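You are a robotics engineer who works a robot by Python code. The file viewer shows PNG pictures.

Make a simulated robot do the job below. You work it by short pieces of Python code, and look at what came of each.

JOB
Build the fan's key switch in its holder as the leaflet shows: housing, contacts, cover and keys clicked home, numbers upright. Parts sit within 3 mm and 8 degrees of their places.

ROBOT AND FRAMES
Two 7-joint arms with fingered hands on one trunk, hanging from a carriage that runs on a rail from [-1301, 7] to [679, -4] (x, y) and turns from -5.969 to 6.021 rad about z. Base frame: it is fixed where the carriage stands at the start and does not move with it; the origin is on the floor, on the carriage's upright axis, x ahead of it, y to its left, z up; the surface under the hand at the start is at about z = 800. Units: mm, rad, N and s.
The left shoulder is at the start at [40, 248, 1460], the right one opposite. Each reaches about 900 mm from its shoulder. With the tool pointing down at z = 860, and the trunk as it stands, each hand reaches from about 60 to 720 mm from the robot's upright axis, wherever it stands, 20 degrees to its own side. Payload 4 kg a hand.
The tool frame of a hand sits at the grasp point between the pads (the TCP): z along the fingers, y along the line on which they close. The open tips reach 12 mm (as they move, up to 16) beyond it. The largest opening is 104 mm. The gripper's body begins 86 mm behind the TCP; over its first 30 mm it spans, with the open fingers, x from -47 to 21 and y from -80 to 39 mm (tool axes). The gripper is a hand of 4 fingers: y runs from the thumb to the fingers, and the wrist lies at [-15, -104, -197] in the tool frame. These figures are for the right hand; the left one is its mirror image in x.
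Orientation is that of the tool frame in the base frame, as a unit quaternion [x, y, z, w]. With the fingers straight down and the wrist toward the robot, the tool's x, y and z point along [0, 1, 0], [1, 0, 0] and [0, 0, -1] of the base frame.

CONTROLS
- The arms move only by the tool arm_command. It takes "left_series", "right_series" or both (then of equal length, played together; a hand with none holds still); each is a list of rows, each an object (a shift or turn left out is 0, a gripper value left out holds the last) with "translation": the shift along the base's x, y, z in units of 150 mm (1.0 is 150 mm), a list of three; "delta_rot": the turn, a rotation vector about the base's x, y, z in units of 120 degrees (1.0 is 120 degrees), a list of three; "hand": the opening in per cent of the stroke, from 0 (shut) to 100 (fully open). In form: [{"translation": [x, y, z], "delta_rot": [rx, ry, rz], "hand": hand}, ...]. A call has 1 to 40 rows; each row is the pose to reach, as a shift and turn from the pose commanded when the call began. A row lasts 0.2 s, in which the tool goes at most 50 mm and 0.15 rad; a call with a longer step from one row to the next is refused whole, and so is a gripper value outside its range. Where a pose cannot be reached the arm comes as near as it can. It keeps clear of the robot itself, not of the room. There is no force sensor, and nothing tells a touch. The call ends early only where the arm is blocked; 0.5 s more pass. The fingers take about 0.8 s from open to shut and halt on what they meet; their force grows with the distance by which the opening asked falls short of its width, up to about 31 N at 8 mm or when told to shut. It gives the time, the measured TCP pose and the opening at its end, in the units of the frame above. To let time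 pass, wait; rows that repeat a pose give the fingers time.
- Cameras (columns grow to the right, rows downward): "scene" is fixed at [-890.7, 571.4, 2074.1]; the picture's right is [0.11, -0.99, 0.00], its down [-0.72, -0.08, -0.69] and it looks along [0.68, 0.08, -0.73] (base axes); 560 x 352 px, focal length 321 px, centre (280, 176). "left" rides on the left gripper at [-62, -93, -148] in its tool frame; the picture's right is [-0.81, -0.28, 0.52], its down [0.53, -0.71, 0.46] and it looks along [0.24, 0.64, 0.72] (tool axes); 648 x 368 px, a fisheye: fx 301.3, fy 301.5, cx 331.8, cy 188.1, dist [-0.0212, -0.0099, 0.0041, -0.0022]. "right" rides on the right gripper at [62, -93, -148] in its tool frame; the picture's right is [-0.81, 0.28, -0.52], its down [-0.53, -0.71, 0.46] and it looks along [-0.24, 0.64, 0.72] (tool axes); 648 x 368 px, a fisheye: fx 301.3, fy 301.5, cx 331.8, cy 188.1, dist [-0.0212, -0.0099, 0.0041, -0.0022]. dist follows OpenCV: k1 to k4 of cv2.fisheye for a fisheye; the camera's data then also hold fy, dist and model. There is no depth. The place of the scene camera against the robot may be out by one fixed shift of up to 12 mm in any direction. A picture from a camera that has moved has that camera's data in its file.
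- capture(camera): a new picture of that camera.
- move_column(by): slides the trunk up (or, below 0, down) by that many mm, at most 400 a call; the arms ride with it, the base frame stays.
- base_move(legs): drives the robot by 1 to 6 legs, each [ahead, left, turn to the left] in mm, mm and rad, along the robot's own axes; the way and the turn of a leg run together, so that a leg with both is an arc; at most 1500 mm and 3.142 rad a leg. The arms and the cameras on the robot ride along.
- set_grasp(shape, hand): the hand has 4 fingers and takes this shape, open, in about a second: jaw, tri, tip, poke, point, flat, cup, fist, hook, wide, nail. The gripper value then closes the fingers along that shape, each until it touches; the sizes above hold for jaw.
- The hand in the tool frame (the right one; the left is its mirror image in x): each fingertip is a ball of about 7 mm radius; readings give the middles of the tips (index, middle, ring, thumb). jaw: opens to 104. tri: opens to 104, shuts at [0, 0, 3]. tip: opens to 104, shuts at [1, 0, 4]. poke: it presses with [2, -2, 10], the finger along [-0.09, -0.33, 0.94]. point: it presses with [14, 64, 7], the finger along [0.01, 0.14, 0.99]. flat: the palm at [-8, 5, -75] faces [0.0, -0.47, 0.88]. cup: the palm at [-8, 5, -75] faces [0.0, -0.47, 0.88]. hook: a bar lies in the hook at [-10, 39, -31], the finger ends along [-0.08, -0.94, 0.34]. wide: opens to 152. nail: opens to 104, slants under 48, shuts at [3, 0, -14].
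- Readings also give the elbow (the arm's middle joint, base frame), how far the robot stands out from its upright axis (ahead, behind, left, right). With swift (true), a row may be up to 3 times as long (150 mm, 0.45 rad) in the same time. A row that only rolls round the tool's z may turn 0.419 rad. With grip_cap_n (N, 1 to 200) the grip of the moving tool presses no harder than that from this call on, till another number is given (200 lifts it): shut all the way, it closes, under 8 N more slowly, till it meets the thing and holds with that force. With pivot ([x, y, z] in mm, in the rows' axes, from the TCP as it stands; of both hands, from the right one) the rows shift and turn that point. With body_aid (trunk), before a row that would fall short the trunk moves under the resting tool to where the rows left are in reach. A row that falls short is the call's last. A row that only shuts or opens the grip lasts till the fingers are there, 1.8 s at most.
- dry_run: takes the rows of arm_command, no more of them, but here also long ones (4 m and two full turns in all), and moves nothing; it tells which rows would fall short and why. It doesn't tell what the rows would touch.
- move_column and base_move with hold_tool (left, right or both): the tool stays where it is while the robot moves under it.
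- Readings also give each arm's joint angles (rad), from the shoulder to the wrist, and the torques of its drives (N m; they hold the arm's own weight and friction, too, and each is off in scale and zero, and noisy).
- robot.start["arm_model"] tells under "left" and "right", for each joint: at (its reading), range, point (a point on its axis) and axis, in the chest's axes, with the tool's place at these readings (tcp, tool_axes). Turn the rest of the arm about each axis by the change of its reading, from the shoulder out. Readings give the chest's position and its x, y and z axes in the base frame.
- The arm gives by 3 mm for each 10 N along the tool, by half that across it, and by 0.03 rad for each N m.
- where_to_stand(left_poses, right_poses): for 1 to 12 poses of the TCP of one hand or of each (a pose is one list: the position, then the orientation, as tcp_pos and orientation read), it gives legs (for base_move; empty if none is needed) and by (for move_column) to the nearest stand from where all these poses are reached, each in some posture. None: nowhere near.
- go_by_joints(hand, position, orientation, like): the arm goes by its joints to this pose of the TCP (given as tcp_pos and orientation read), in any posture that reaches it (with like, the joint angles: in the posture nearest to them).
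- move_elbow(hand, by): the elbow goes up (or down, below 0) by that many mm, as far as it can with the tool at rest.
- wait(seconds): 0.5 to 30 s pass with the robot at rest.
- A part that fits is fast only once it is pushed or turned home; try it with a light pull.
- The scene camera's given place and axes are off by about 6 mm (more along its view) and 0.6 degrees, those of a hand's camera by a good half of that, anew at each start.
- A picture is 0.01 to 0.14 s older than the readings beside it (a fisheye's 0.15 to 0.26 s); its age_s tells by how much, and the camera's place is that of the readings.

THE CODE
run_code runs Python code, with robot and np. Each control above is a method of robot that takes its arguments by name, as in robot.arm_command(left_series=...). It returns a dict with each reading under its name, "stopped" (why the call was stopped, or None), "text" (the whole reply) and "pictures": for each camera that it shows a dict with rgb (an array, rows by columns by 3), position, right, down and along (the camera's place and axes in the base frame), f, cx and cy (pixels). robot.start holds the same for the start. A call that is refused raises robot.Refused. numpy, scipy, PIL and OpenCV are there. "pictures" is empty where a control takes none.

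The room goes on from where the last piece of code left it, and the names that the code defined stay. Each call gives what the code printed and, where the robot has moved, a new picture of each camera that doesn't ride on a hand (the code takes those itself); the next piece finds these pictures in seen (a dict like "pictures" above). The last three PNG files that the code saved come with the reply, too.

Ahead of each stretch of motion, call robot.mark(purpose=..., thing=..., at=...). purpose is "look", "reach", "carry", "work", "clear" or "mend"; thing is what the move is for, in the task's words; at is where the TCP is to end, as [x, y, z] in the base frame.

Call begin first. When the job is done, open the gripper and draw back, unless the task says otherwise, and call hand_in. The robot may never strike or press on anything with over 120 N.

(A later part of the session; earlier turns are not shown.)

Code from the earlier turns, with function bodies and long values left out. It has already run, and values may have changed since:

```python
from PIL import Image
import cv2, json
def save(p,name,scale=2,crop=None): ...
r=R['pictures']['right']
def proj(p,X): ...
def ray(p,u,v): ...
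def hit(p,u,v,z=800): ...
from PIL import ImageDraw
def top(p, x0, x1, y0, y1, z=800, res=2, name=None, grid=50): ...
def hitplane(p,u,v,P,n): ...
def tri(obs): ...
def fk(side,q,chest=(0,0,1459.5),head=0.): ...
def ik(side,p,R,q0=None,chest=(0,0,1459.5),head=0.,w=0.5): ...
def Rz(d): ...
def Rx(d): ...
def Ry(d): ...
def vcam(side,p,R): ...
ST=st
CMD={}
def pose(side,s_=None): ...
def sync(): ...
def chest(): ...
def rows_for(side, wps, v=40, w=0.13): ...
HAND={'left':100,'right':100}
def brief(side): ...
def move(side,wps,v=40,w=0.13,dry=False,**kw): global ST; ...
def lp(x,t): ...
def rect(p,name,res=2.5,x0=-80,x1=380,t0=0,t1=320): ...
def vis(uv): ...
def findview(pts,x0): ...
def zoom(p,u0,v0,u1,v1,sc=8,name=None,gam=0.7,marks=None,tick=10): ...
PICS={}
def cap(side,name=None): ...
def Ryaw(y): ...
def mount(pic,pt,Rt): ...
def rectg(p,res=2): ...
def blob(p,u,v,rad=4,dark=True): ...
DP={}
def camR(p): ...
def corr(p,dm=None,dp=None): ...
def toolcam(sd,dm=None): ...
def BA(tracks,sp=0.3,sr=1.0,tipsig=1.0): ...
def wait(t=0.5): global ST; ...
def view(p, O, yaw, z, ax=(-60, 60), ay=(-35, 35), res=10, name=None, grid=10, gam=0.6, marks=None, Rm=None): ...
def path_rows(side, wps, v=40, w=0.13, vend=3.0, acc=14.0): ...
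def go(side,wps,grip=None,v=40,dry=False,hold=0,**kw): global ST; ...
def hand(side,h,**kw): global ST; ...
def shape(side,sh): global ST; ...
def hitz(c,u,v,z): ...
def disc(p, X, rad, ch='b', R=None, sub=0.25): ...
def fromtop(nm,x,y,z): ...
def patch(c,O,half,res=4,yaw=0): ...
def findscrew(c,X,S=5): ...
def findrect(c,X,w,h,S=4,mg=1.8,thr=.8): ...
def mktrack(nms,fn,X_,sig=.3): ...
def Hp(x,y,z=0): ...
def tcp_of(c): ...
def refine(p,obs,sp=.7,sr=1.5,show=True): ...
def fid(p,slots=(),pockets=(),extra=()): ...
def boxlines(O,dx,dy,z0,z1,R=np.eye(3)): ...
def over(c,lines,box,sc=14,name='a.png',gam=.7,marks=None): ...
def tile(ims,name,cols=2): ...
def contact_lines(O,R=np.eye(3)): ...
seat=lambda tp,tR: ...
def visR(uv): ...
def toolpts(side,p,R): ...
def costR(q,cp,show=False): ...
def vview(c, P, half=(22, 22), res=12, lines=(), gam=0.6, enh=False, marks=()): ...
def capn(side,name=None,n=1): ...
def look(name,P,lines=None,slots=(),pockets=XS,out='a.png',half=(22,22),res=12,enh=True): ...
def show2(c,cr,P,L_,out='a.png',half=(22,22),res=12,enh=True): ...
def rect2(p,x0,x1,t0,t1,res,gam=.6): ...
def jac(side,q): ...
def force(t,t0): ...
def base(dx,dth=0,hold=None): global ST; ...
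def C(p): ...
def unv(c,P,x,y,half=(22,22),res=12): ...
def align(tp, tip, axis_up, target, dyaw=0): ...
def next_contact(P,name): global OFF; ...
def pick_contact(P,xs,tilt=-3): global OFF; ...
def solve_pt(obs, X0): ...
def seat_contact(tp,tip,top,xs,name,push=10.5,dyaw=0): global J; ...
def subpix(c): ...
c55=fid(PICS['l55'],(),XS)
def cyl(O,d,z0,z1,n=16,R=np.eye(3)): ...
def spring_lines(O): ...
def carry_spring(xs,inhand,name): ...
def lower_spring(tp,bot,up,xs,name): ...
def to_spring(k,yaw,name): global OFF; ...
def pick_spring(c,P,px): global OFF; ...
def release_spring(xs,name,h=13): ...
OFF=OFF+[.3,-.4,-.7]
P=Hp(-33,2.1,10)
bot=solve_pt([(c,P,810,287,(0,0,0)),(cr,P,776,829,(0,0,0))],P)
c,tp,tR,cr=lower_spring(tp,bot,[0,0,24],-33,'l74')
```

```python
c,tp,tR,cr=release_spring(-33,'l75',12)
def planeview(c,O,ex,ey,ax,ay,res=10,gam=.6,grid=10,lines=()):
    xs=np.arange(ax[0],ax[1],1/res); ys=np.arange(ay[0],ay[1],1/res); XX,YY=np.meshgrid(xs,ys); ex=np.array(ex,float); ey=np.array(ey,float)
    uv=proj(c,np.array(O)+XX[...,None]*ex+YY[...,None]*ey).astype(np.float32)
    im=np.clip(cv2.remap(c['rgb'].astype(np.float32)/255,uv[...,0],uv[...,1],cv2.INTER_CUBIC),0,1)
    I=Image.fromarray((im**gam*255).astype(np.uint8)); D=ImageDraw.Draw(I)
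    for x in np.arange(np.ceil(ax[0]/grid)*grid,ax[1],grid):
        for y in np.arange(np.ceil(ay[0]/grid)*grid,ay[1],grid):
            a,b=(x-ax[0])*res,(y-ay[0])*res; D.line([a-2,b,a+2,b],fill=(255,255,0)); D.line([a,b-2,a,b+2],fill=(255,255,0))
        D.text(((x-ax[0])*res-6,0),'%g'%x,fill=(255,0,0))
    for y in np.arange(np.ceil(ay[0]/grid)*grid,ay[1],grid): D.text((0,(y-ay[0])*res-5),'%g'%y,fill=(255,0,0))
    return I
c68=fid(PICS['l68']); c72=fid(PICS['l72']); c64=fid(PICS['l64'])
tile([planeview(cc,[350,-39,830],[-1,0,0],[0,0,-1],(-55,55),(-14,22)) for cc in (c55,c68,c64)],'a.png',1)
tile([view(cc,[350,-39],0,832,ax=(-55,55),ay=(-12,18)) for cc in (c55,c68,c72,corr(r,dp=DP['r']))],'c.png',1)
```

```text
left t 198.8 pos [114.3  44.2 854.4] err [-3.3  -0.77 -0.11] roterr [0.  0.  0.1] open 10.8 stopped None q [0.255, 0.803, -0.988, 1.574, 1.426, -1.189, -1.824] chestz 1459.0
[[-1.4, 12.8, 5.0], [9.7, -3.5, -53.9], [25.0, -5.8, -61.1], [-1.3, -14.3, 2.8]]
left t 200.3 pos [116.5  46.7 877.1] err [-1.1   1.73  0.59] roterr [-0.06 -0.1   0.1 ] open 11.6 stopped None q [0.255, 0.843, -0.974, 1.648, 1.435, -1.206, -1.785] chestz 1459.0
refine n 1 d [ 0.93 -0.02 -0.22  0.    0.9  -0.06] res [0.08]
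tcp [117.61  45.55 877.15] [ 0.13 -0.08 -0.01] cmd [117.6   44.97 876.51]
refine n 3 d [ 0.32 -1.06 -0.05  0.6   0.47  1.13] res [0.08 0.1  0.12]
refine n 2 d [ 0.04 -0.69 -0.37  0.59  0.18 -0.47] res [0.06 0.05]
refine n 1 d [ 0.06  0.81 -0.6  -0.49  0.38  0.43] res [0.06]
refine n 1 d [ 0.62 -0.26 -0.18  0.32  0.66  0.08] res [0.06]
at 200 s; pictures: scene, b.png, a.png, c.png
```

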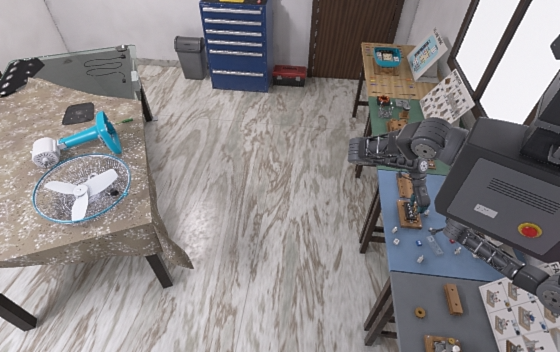

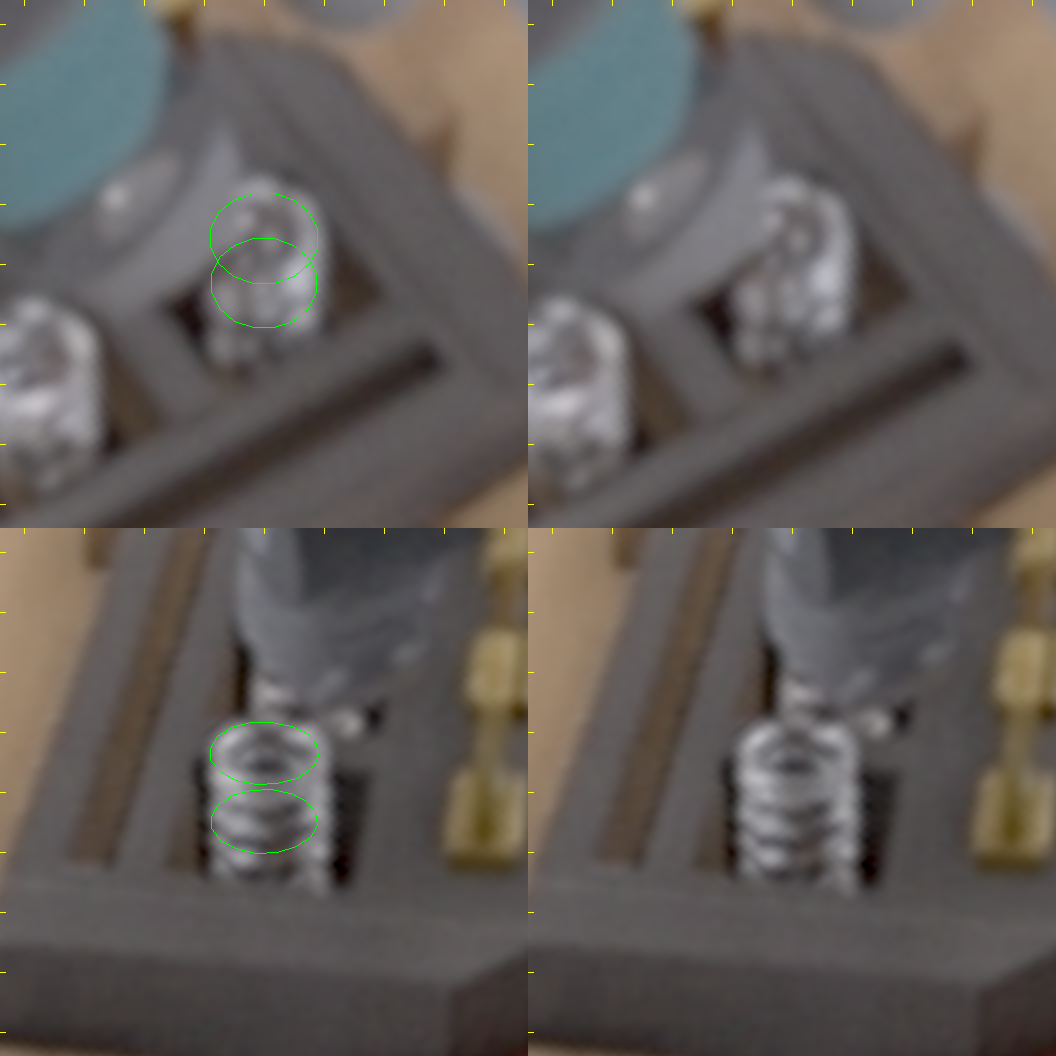

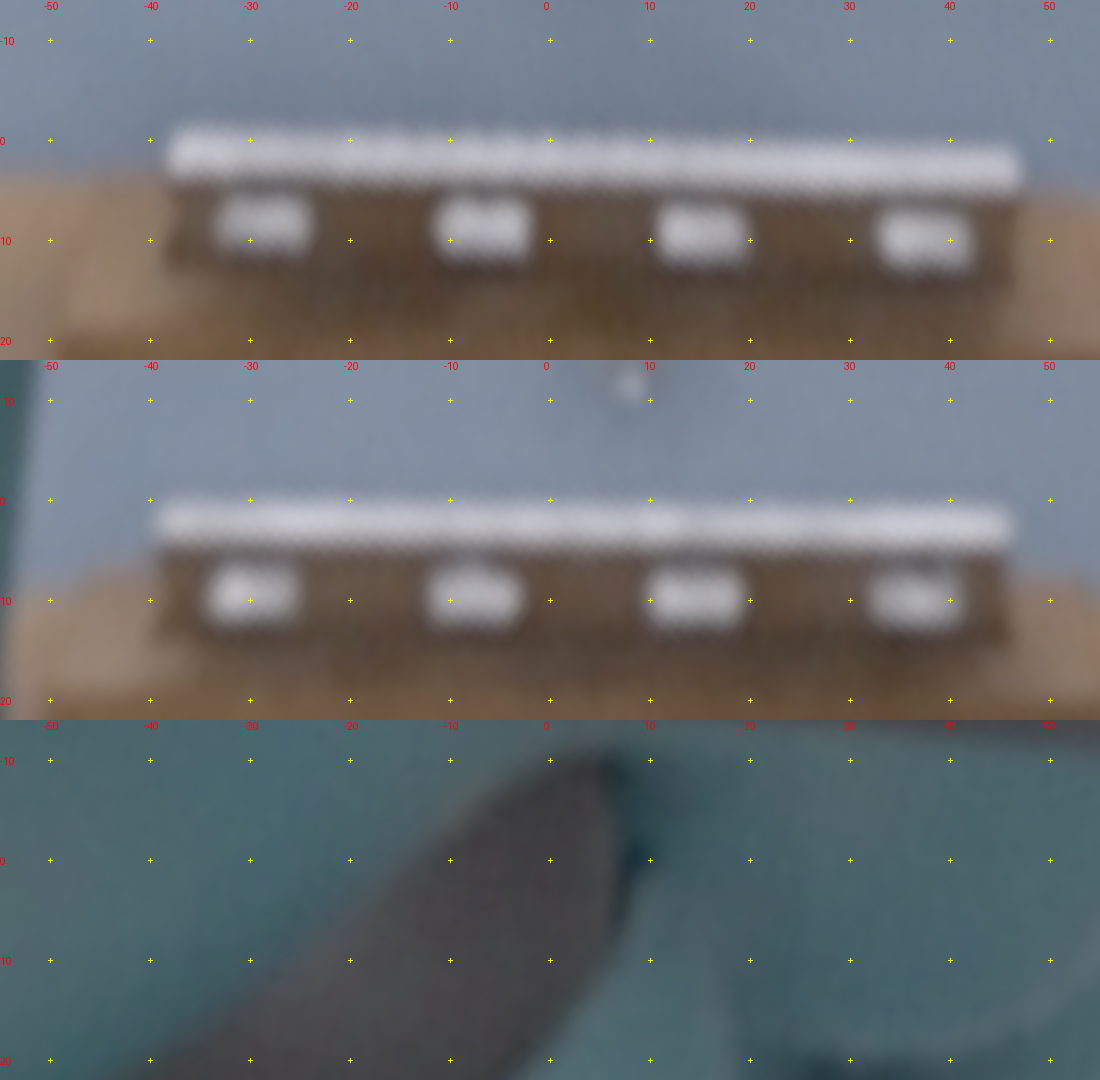

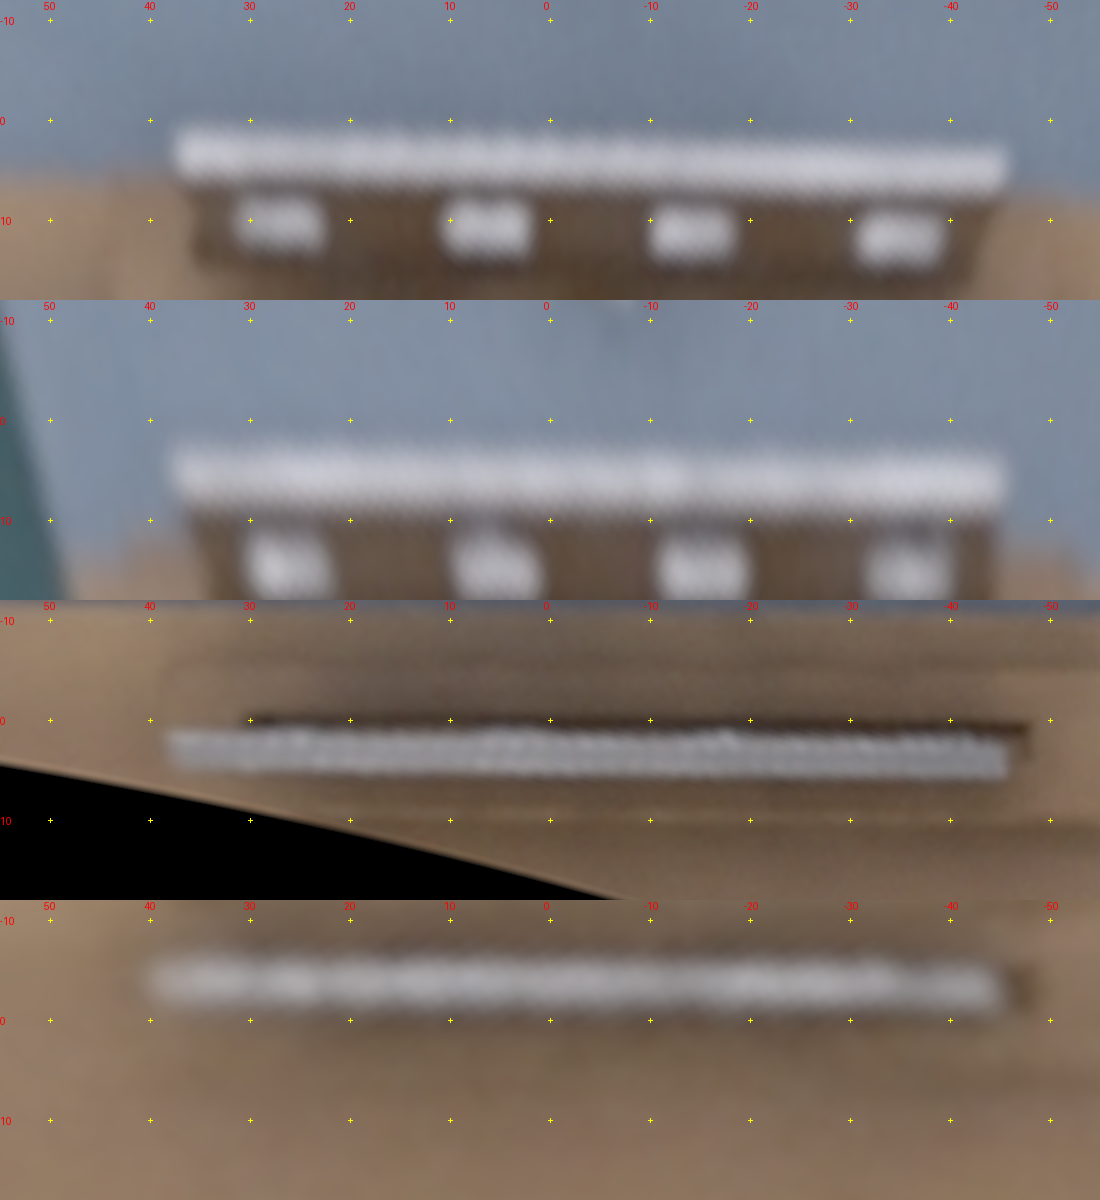

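```python
import inspect
save(PICS['l72'],'a.png',2); save(PICS['l6'],'b.png',2); save(PICS['l3'],'c.png',2)
```

```text
at 200 s; pictures: a.png, b.png, c.png
```

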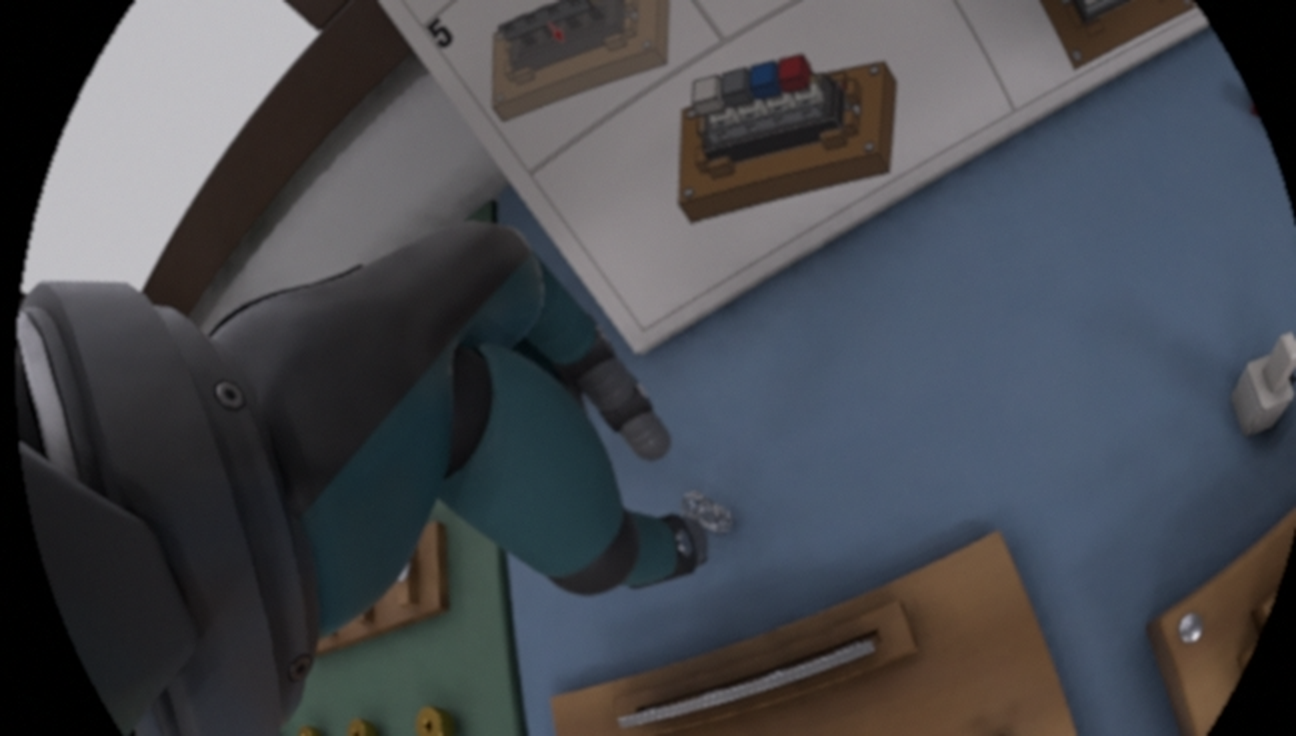

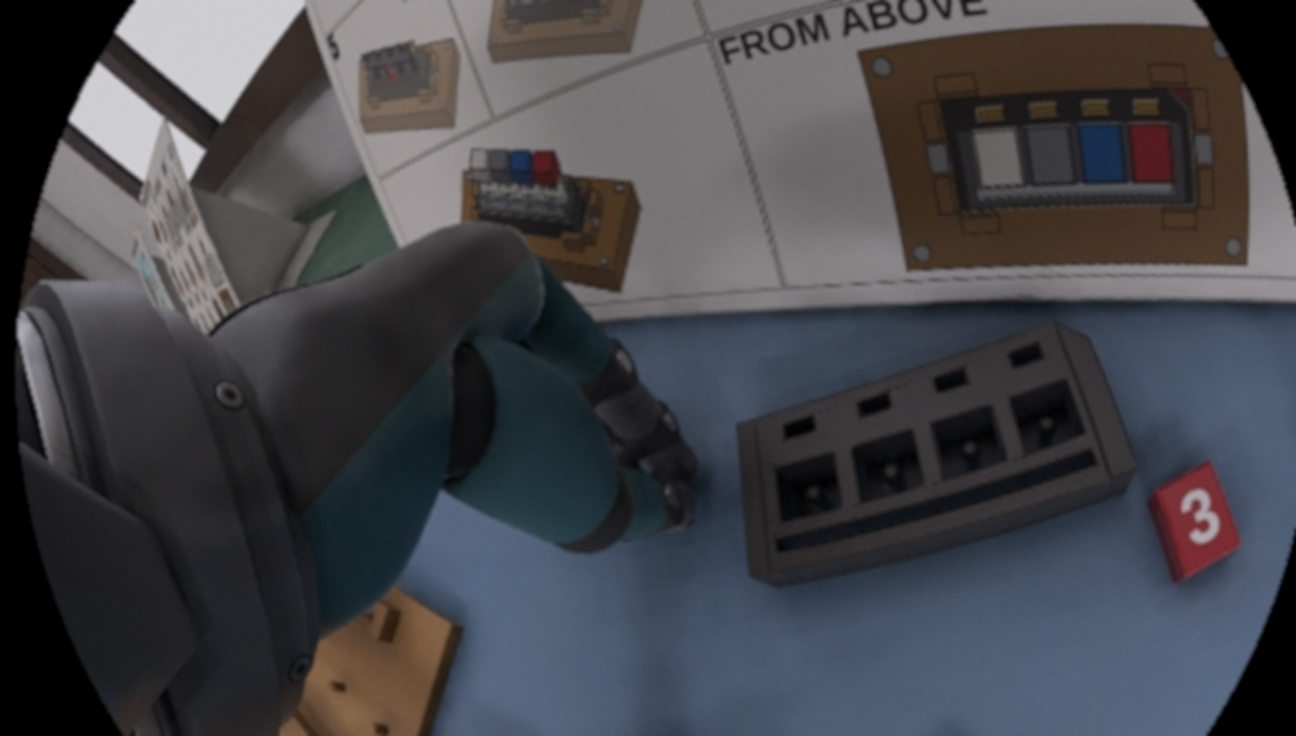

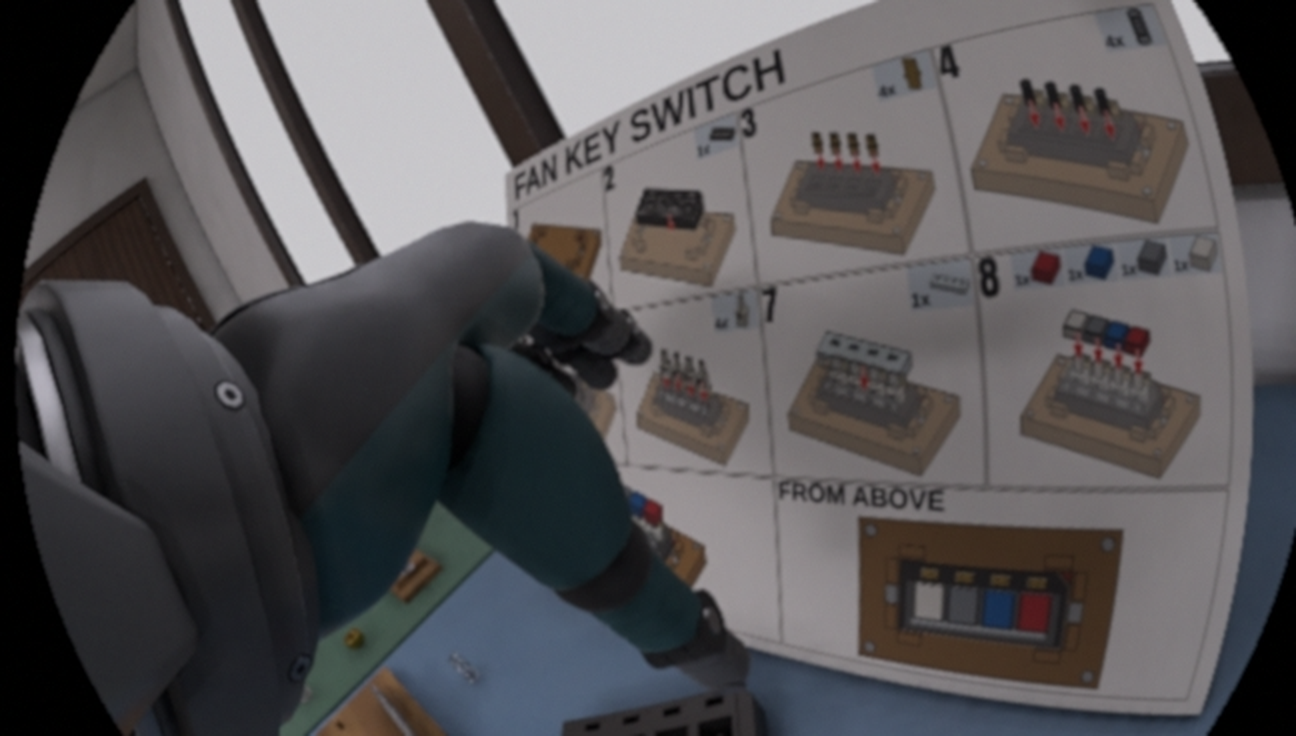

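```python
B0=np.array([346,-35.5,828.])
L=[]
for k,p in PICS.items():
    try:
        c=corr(p); d=B0-c['position']; 
        if d@c['along']<=0: continue
        u,v=proj(c,B0)
        if 20<u<630 and 10<v<360: L.append((k,round(np.linalg.norm(d)),round(u),round(v),c['position'].round()))
    except Exception as e: pass
for l in L: print(l)
```

```text
('l4', 340, 203, 305, array([  70.,  -89., 1020.]))
('l1', 399, 427, 274, array([ 217.,  -20., 1205.]))
('l3', 425, 189, 358, array([ -12.,  -85., 1052.]))
('r', 429, 203, 250, array([ 208.,  -41., 1234.]))
('r1', 659, 146, 50, array([-164., -135., 1234.]))
('l5', 340, 203, 305, array([  70.,  -89., 1019.]))
('l6', 315, 157, 298, array([ 68., -96., 964.]))
('r2', 660, 146, 50, array([-164., -135., 1234.]))
('l8', 369, 127, 356, array([  5., -86., 961.]))
('l9', 369, 127, 356, array([  5., -86., 961.]))
('l10', 369, 127, 356, array([  5., -86., 961.]))
('l11', 358, 182, 271, array([  85.,  137., 1002.]))
('l12', 353, 177, 269, array([ 86., 136., 995.]))
('l13', 347, 173, 268, array([ 88., 134., 987.]))
('r3', 659, 146, 50, array([-164., -135., 1234.]))
('l14', 347, 171, 266, array([ 87., 136., 983.]))
('l15', 349, 171, 266, array([ 85., 136., 984.]))
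('l16', 349, 173, 267, array([ 86., 135., 986.]))
('l17', 283, 268, 211, array([ 218.,  142., 1007.]))
('l18', 266, 250, 197, array([220., 142., 981.]))
('l19', 342, 221, 279, array([ 119.,  121., 1030.]))
('r4', 660, 146, 50, array([-164., -135., 1234.]))
('l20', 337, 211, 275, array([ 117.,  123., 1019.]))
('r5', 660, 146, 50, array([-164., -135., 1234.]))
('l21', 329, 206, 272, array([ 120.,  123., 1007.]))
('l22', 331, 203, 270, array([ 117.,  124., 1006.]))
('l23', 329, 201, 268, array([ 118.,  126., 1001.]))
('l24', 332, 204, 271, array([ 117.,  124., 1007.]))
('l25', 329, 201, 269, array([ 117.,  125., 1002.]))
('l26', 330, 202, 271, array([ 118.,  124., 1005.]))
('l27', 331, 204, 271, array([ 118.,  124., 1008.]))
('l28', 331, 204, 272, array([ 118.,  124., 1008.]))
('l29', 328, 203, 272, array([ 118.,  122., 1004.]))
('l30', 332, 206, 272, array([ 118.,  124., 1010.]))
('l31', 333, 209, 274, array([ 119.,  122., 1013.]))
('l32', 342, 220, 278, array([ 119.,  122., 1029.]))
('l33', 335, 212, 280, array([ 117.,  117., 1019.]))
('l34', 328, 204, 275, array([ 119.,  119., 1007.]))
('r6', 438, 264, 59, array([-62.,  22., 977.]))
('l35', 328, 203, 274, array([ 118.,  120., 1006.]))
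('l35r', 439, 264, 59, array([-62.,  22., 977.]))
('l36', 327, 201, 273, array([ 117.,  121., 1002.]))
('l36r', 436, 264, 58, array([-61.,  22., 976.]))
('l37', 330, 202, 274, array([ 117.,  121., 1006.]))
('l37r', 437, 264, 58, array([-61.,  22., 976.]))
('l38', 329, 205, 274, array([ 118.,  120., 1008.]))
('l38r', 437, 264, 58, array([-61.,  22., 976.]))
('l39', 336, 213, 277, array([ 118.,  121., 1020.]))
('l39r', 437, 263, 57, array([-61.,  21., 976.]))
('l40', 328, 206, 276, array([ 120.,  128., 1000.]))
('l40r', 437, 263, 57, array([-61.,  21., 976.]))
('l41', 328, 205, 275, array([118., 129., 997.]))
('l41r', 437, 263, 57, array([-61.,  21., 976.]))
('l42', 329, 205, 278, array([118., 127., 999.]))
('l42r', 436, 263, 57, array([-61.,  21., 975.]))
('l43', 329, 206, 276, array([ 119.,  129., 1000.]))
('l43r', 436, 264, 57, array([-61.,  21., 975.]))
('l44', 331, 207, 278, array([ 117.,  128., 1003.]))
('l44r', 436, 264, 57, array([-61.,  21., 975.]))
('l45', 333, 212, 281, array([ 118.,  127., 1009.]))
('l45r', 436, 264, 57, array([-61.,  21., 975.]))
('l46', 337, 216, 281, array([ 118.,  128., 1015.]))
('l46r', 436, 264, 57, array([-61.,  21., 975.]))
('l47', 329, 204, 276, array([117., 129., 999.]))
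('l47r', 438, 264, 57, array([-62.,  22., 976.]))
('l48', 332, 207, 278, array([ 116.,  128., 1003.]))
('l48r', 438, 264, 57, array([-63.,  21., 976.]))
('l49', 265, 304, 187, array([ 261.,  141., 1006.]))
('r49', 438, 263, 57, array([-62.,  21., 976.]))
('l50', 353, 202, 284, array([  96.,  127., 1018.]))
('l50r', 438, 263, 57, array([-62.,  21., 976.]))
('l51a', 345, 192, 282, array([ 95., 134., 993.]))
('l51ar', 437, 263, 58, array([-61.,  22., 976.]))
('l51b', 347, 196, 284, array([  96.,  132., 1001.]))
('l51br', 438, 263, 58, array([-62.,  22., 976.]))
('l52', 251, 342, 156, array([ 305.,  142., 1001.]))
('l53', 369, 193, 291, array([  75.,  129., 1016.]))
('l53r', 438, 263, 58, array([-62.,  22., 976.]))
('l54a', 363, 185, 289, array([ 71., 130., 997.]))
('l54ar', 437, 263, 58, array([-60.,  22., 977.]))
('l54b', 366, 190, 292, array([  72.,  129., 1007.]))
('l54br', 438, 264, 57, array([-62.,  22., 975.]))
('l55', 250, 388, 125, array([ 352.,  144., 1002.]))
('l56', 387, 185, 297, array([  52.,  130., 1017.]))
('l56r', 437, 264, 57, array([-62.,  21., 975.]))
('l57a', 384, 181, 278, array([ 40., 129., 992.]))
('l57ar', 437, 264, 57, array([-62.,  22., 975.]))
('l57b', 385, 183, 279, array([ 40., 127., 996.]))
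('l57br', 438, 264, 56, array([-62.,  21., 975.]))
('l58', 386, 186, 279, array([ 41., 127., 999.]))
('l58r', 438, 264, 56, array([-62.,  21., 975.]))
('l59', 296, 229, 234, array([174., 136., 997.]))
('l60', 284, 210, 224, array([173., 137., 973.]))
('l61r', 438, 264, 57, array([-62.,  21., 975.]))
('l62r', 438, 264, 57, array([-62.,  21., 975.]))
('l63r', 438, 264, 57, array([-62.,  21., 975.]))
('l64', 321, 239, 179, array([308., 237., 994.]))
('l65r', 438, 264, 57, array([-62.,  21., 975.]))
('l66r', 437, 264, 57, array([-62.,  21., 975.]))
('l67r', 438, 264, 57, array([-62.,  21., 975.]))
('l68', 284, 331, 111, array([324., 192., 996.]))
('l69r', 438, 264, 57, array([-62.,  21., 975.]))
('l70r', 438, 264, 57, array([-62.,  21., 975.]))
('l71r', 438, 264, 57, array([-62.,  21., 975.]))
('l72', 183, 371, 348, array([275., -13., 995.]))
('l73r', 437, 264, 57, array([-62.,  22., 975.]))
('l74r', 438, 264, 57, array([-62.,  21., 975.]))
('l75r', 438, 264, 57, array([-62.,  21., 975.]))
at 200 s; pictures: none, as the robot has not moved
```

```python
ims=[vview(corr(PICS[k]),B0,(55,22),9,enh=False) for k in ['l52','l55','l72','l68']]
tile(ims,'a.png',1)
ims=[rect2(corr(PICS[k]),230,365,70,170,6) for k in ['l72','l1','l6','l17']]
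tile(ims,'b.png',2)
```

```text
at 200 s; pictures: a.png, b.png
```

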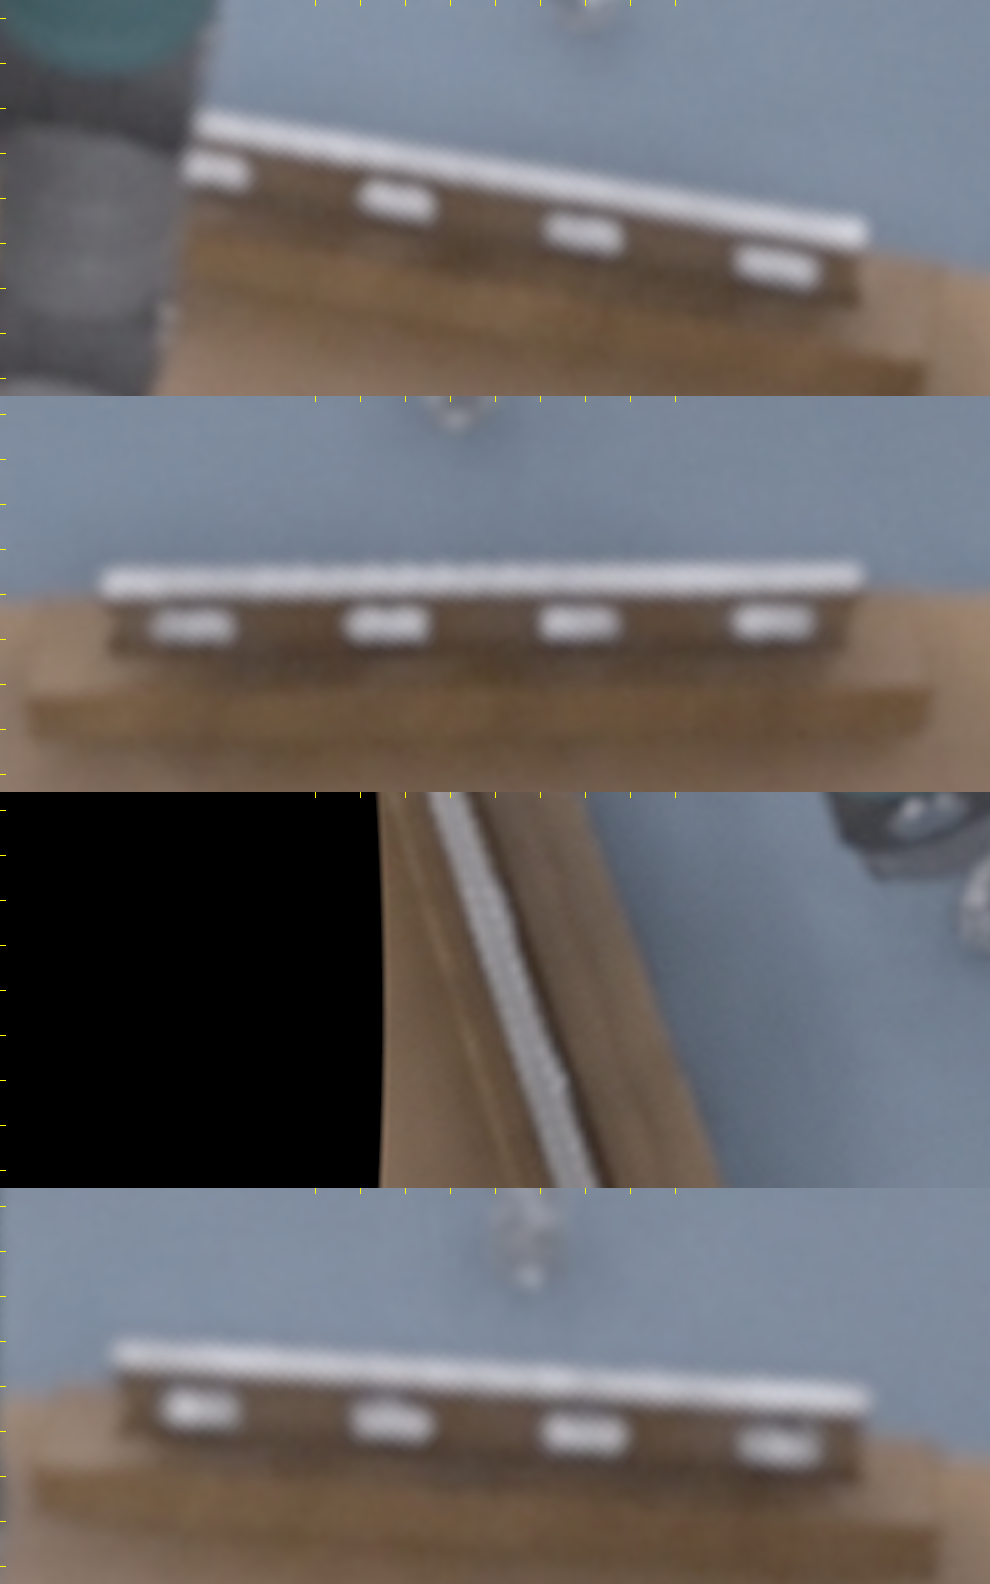

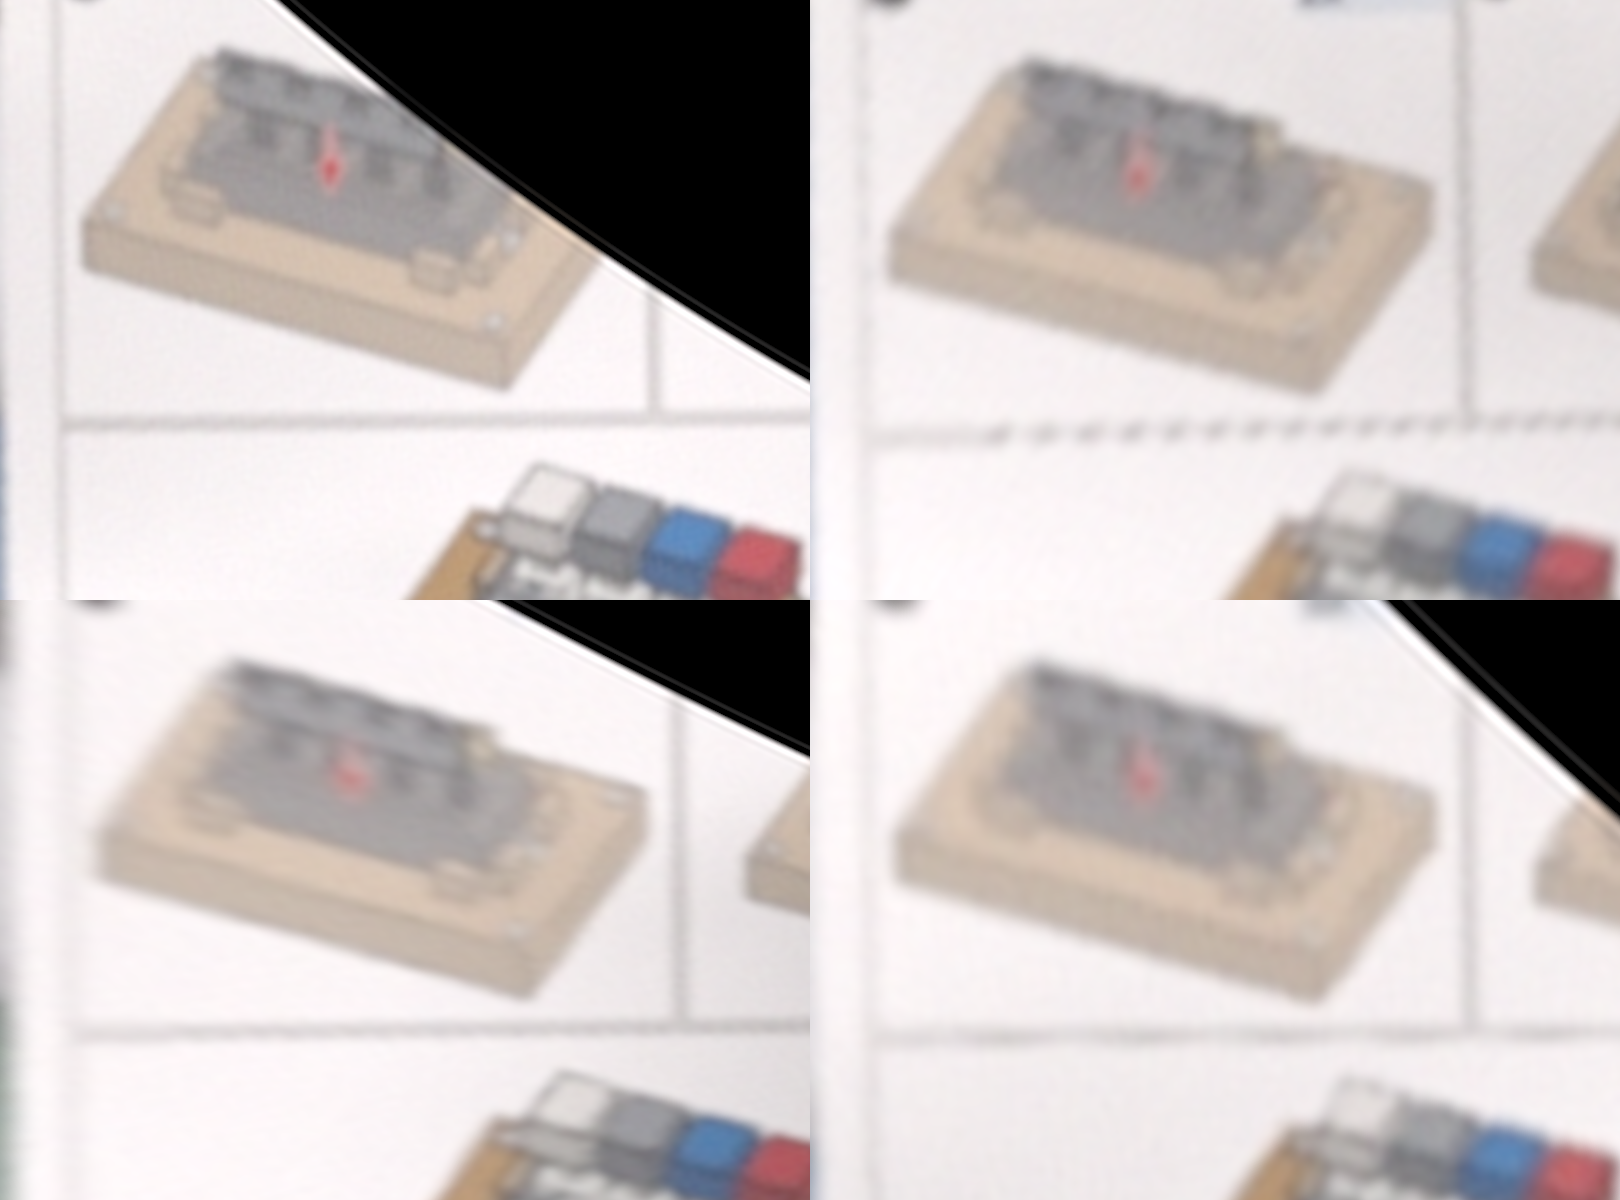

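```python
print(ST['left_fingertips'], ST['left_opening'], HAND)
c=corr(PICS['l72'])
ims=[view(corr(PICS[k]),(346,-35.5),0,831.5,(-55,55),(-15,15),10) for k in ['l72','l68','l55','l59']]
tile(ims,'a.png',1)
```

```text
[[0.3, 13.9, 4.7], [9.4, -3.2, -47.6], [24.4, -7.5, -56.3], [0.6, -14.9, 2.6]] 11.6 {'left': 12, 'right': 0}
at 200 s; pictures: a.png
```

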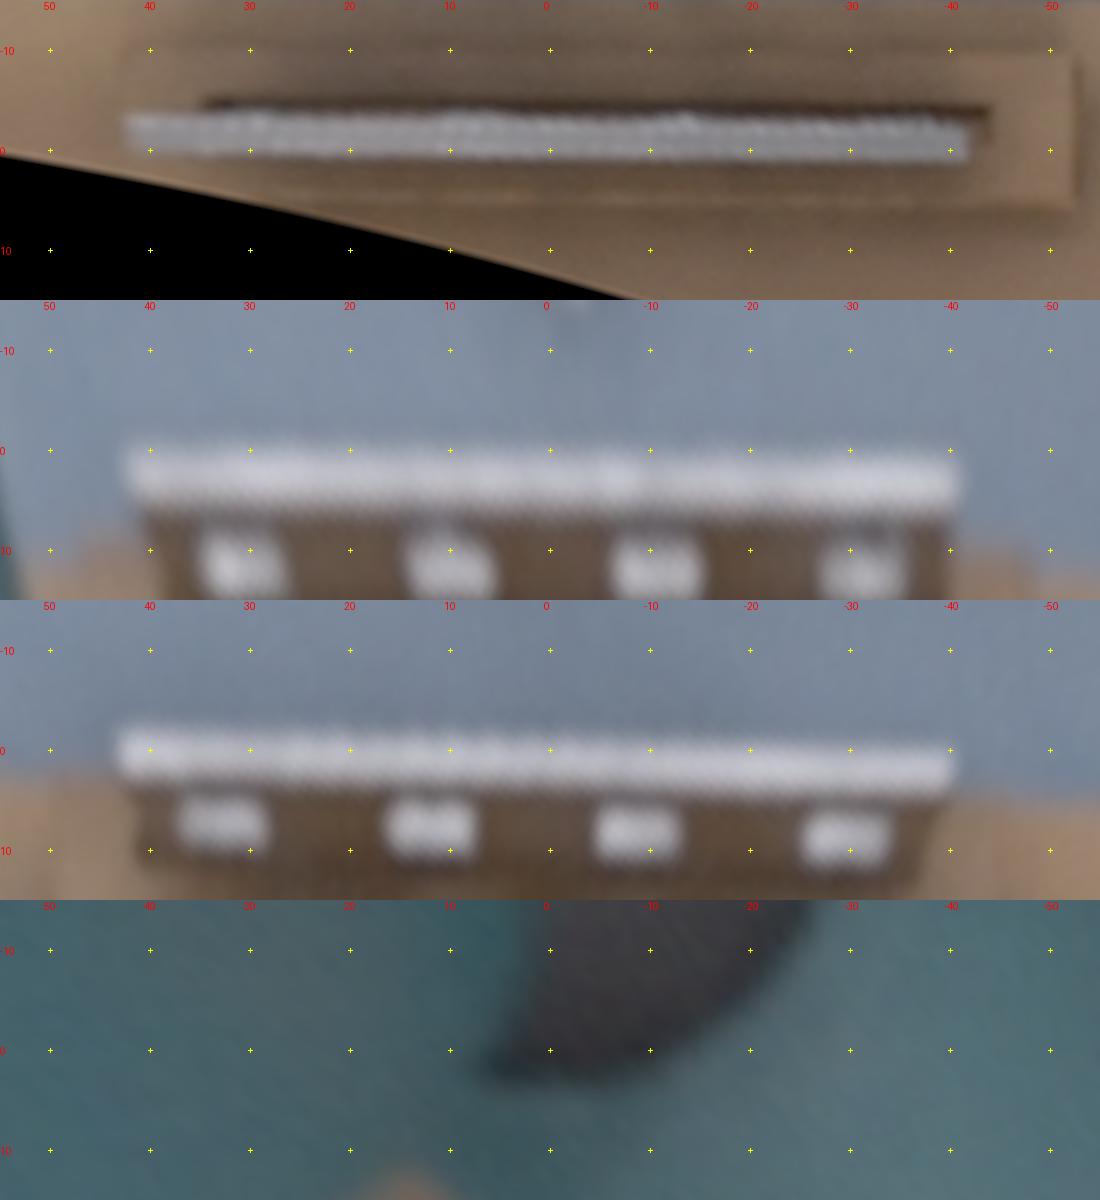

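```python
robot.mark(purpose='reach',thing='latch bar',at=[347,-37,830])
go('left',[((135,40,895),Ryaw(-150),16),((320,-28,885),Ryaw(-96)),((349.7,-36.2,852),Ryaw(-90.7))],hold=3)
p=cap('left','l76'); c=corr(p); tp,tR=tcp_of(c); print(tp,ST['left_fingertips'])
save(p,'a.png',2)
B0=np.array([347.2,-36.9,829.])
tile([view(c,B0[:2],0,829,(-55,55),(-20,25),10),vview(c,B0+[0,0,8],(55,25),10,lines=boxlines(B0,83,3,-12,0,Rz(-.7)))],'b.png',1)
```

```text
left t 203.7 pos [348.  -37.2 854. ] err [-1.7 -1.   2. ] roterr [ 0.12  0.23 -0.1 ] open 18.5 stopped None q [0.454, 0.557, -0.747, 1.023, 1.445, -0.817, -1.216] chestz 1458.4
Traceback (most recent call last):
  File "code104", line 3, in <module>
    p=cap('left','l76'); c=corr(p); tp,tR=tcp_of(c); print(tp,ST['left_fingertips'])
                                          ~~~~~~^^^
  File "code38", line 5, in tcp_of
    t=toolcam(c['side']); R=camR(c)@camR(t).T; return c['position']-R@t['position'],R
  File "code14", line 22, in toolcam
    o=dict(l); o['side']=sd; o['position']=NOM[sd][0]; o['right'],o['down'],o['along']=NOM[sd][1].T; return corr(o,dm)
ValueError: dictionary update sequence element #0 has length 4; 2 is required
at 204 s; pictures: scene
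```

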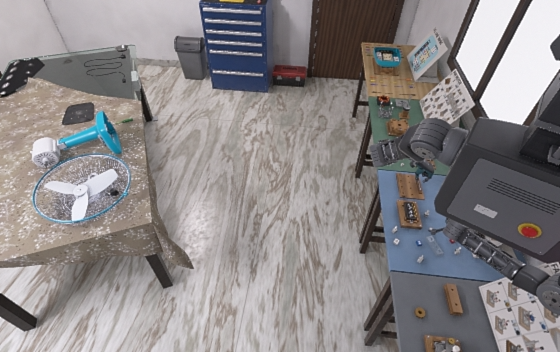

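```python
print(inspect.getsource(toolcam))
l=PICS['l']
import types
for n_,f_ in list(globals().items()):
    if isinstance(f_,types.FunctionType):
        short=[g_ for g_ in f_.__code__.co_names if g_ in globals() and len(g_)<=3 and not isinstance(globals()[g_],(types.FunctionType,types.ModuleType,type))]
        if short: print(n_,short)
p=PICS['l76']; c=corr(p); tp,tR=tcp_of(c); print(tp,ST['left_fingertips'])
save(p,'a.png',2)
B0=np.array([347.2,-36.9,829.])
tile([view(c,B0[:2],0,829,(-55,55),(-20,25),10),vview(c,B0+[0,0,8],(55,25),10,lines=boxlines(B0,83,3,-12,0,Rz(-.7)))],'b.png',1)
```

```text
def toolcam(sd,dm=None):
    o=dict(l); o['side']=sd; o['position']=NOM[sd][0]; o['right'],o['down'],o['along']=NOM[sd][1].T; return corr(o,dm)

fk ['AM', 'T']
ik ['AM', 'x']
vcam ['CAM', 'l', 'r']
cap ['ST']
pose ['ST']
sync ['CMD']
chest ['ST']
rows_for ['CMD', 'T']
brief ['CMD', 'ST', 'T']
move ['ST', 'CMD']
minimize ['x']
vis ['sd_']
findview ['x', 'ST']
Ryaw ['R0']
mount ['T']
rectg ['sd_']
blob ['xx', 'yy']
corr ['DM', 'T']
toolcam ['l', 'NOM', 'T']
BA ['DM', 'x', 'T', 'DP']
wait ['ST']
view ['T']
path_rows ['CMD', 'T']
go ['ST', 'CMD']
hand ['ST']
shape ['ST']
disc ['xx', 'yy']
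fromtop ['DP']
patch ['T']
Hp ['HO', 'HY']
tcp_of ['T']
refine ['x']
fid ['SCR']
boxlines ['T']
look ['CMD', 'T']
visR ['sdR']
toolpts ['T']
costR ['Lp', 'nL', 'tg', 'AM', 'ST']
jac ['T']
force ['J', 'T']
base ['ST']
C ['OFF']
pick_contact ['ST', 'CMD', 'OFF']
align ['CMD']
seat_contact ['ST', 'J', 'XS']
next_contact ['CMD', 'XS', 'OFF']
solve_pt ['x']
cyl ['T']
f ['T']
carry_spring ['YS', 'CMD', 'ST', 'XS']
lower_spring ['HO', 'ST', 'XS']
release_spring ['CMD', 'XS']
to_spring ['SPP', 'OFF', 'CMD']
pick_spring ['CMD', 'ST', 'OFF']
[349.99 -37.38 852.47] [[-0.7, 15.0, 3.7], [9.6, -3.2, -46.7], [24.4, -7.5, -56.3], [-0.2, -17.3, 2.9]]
at 204 s; pictures: a.png, b.png
```

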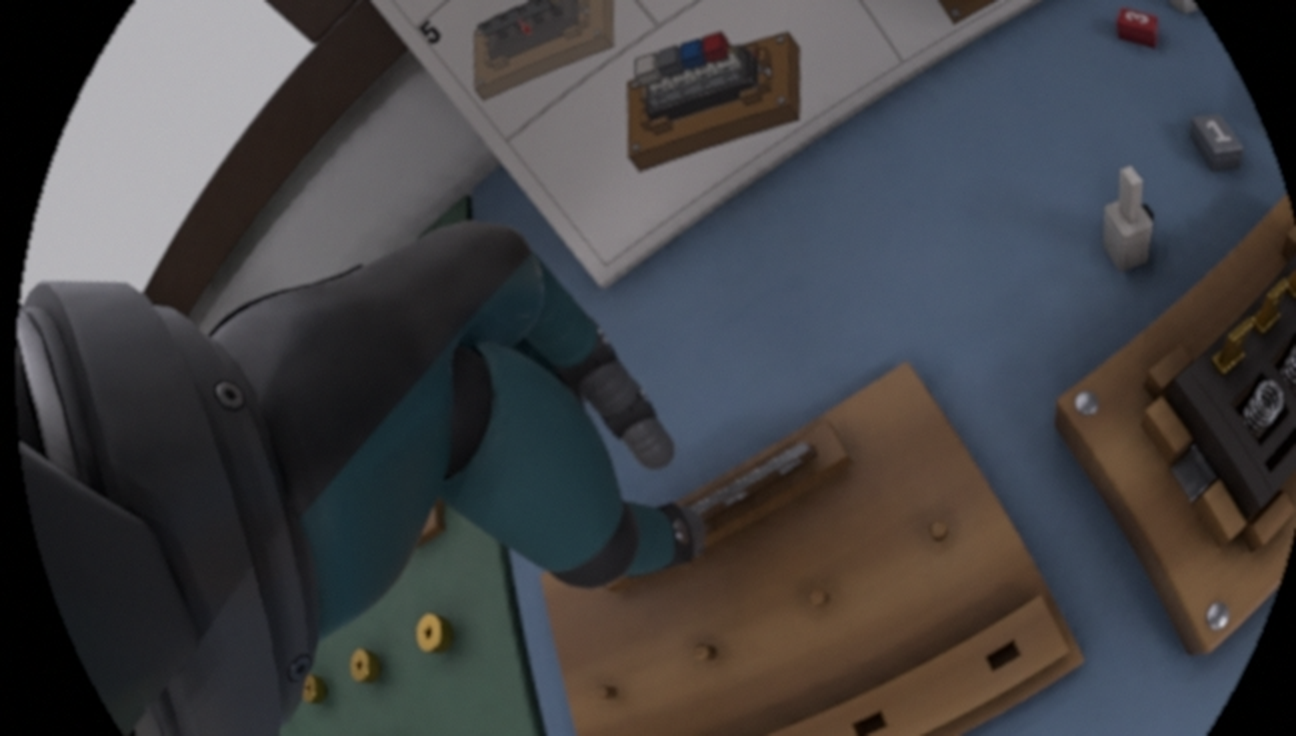

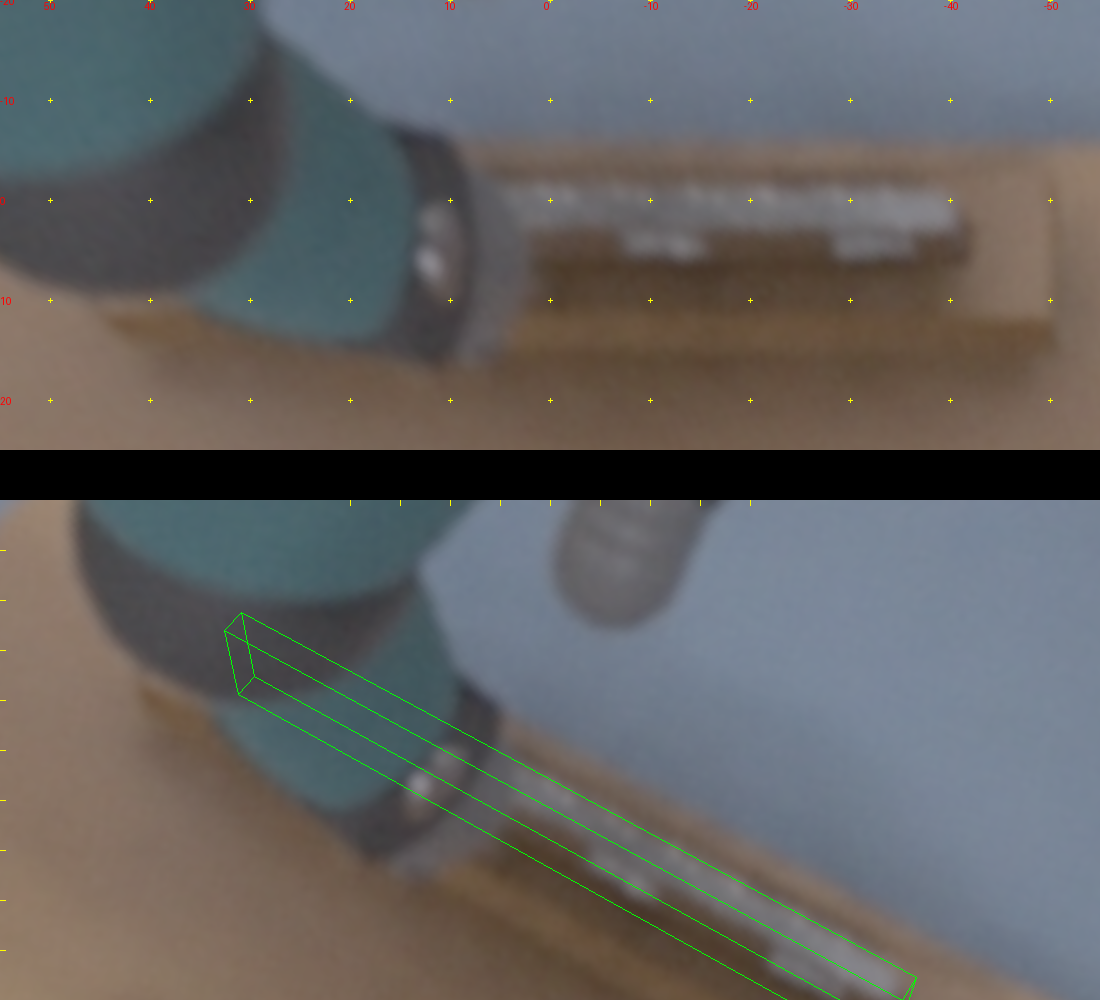

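```python
c=fid(PICS['l76']); tp,tR=tcp_of(c); print(tp, CMD['left'][0])
c72=fid(PICS['l72'])
tile([view(c,B0[:2],0,829,(-55,55),(-20,25),10),view(c72,B0[:2],0,829,(-55,55),(-20,25),10)],'b.png',1)
```

```text
refine n 2 d [ 2.27 -0.75 -0.08  0.57  0.86 -0.42] res [0.11 0.2 ]
[347.54 -37.25 851.66] [349.7 -36.2 852. ]
refine n 1 d [ 0.06  0.81 -0.6  -0.49  0.38  0.43] res [0.06]
at 204 s; pictures: b.png
```

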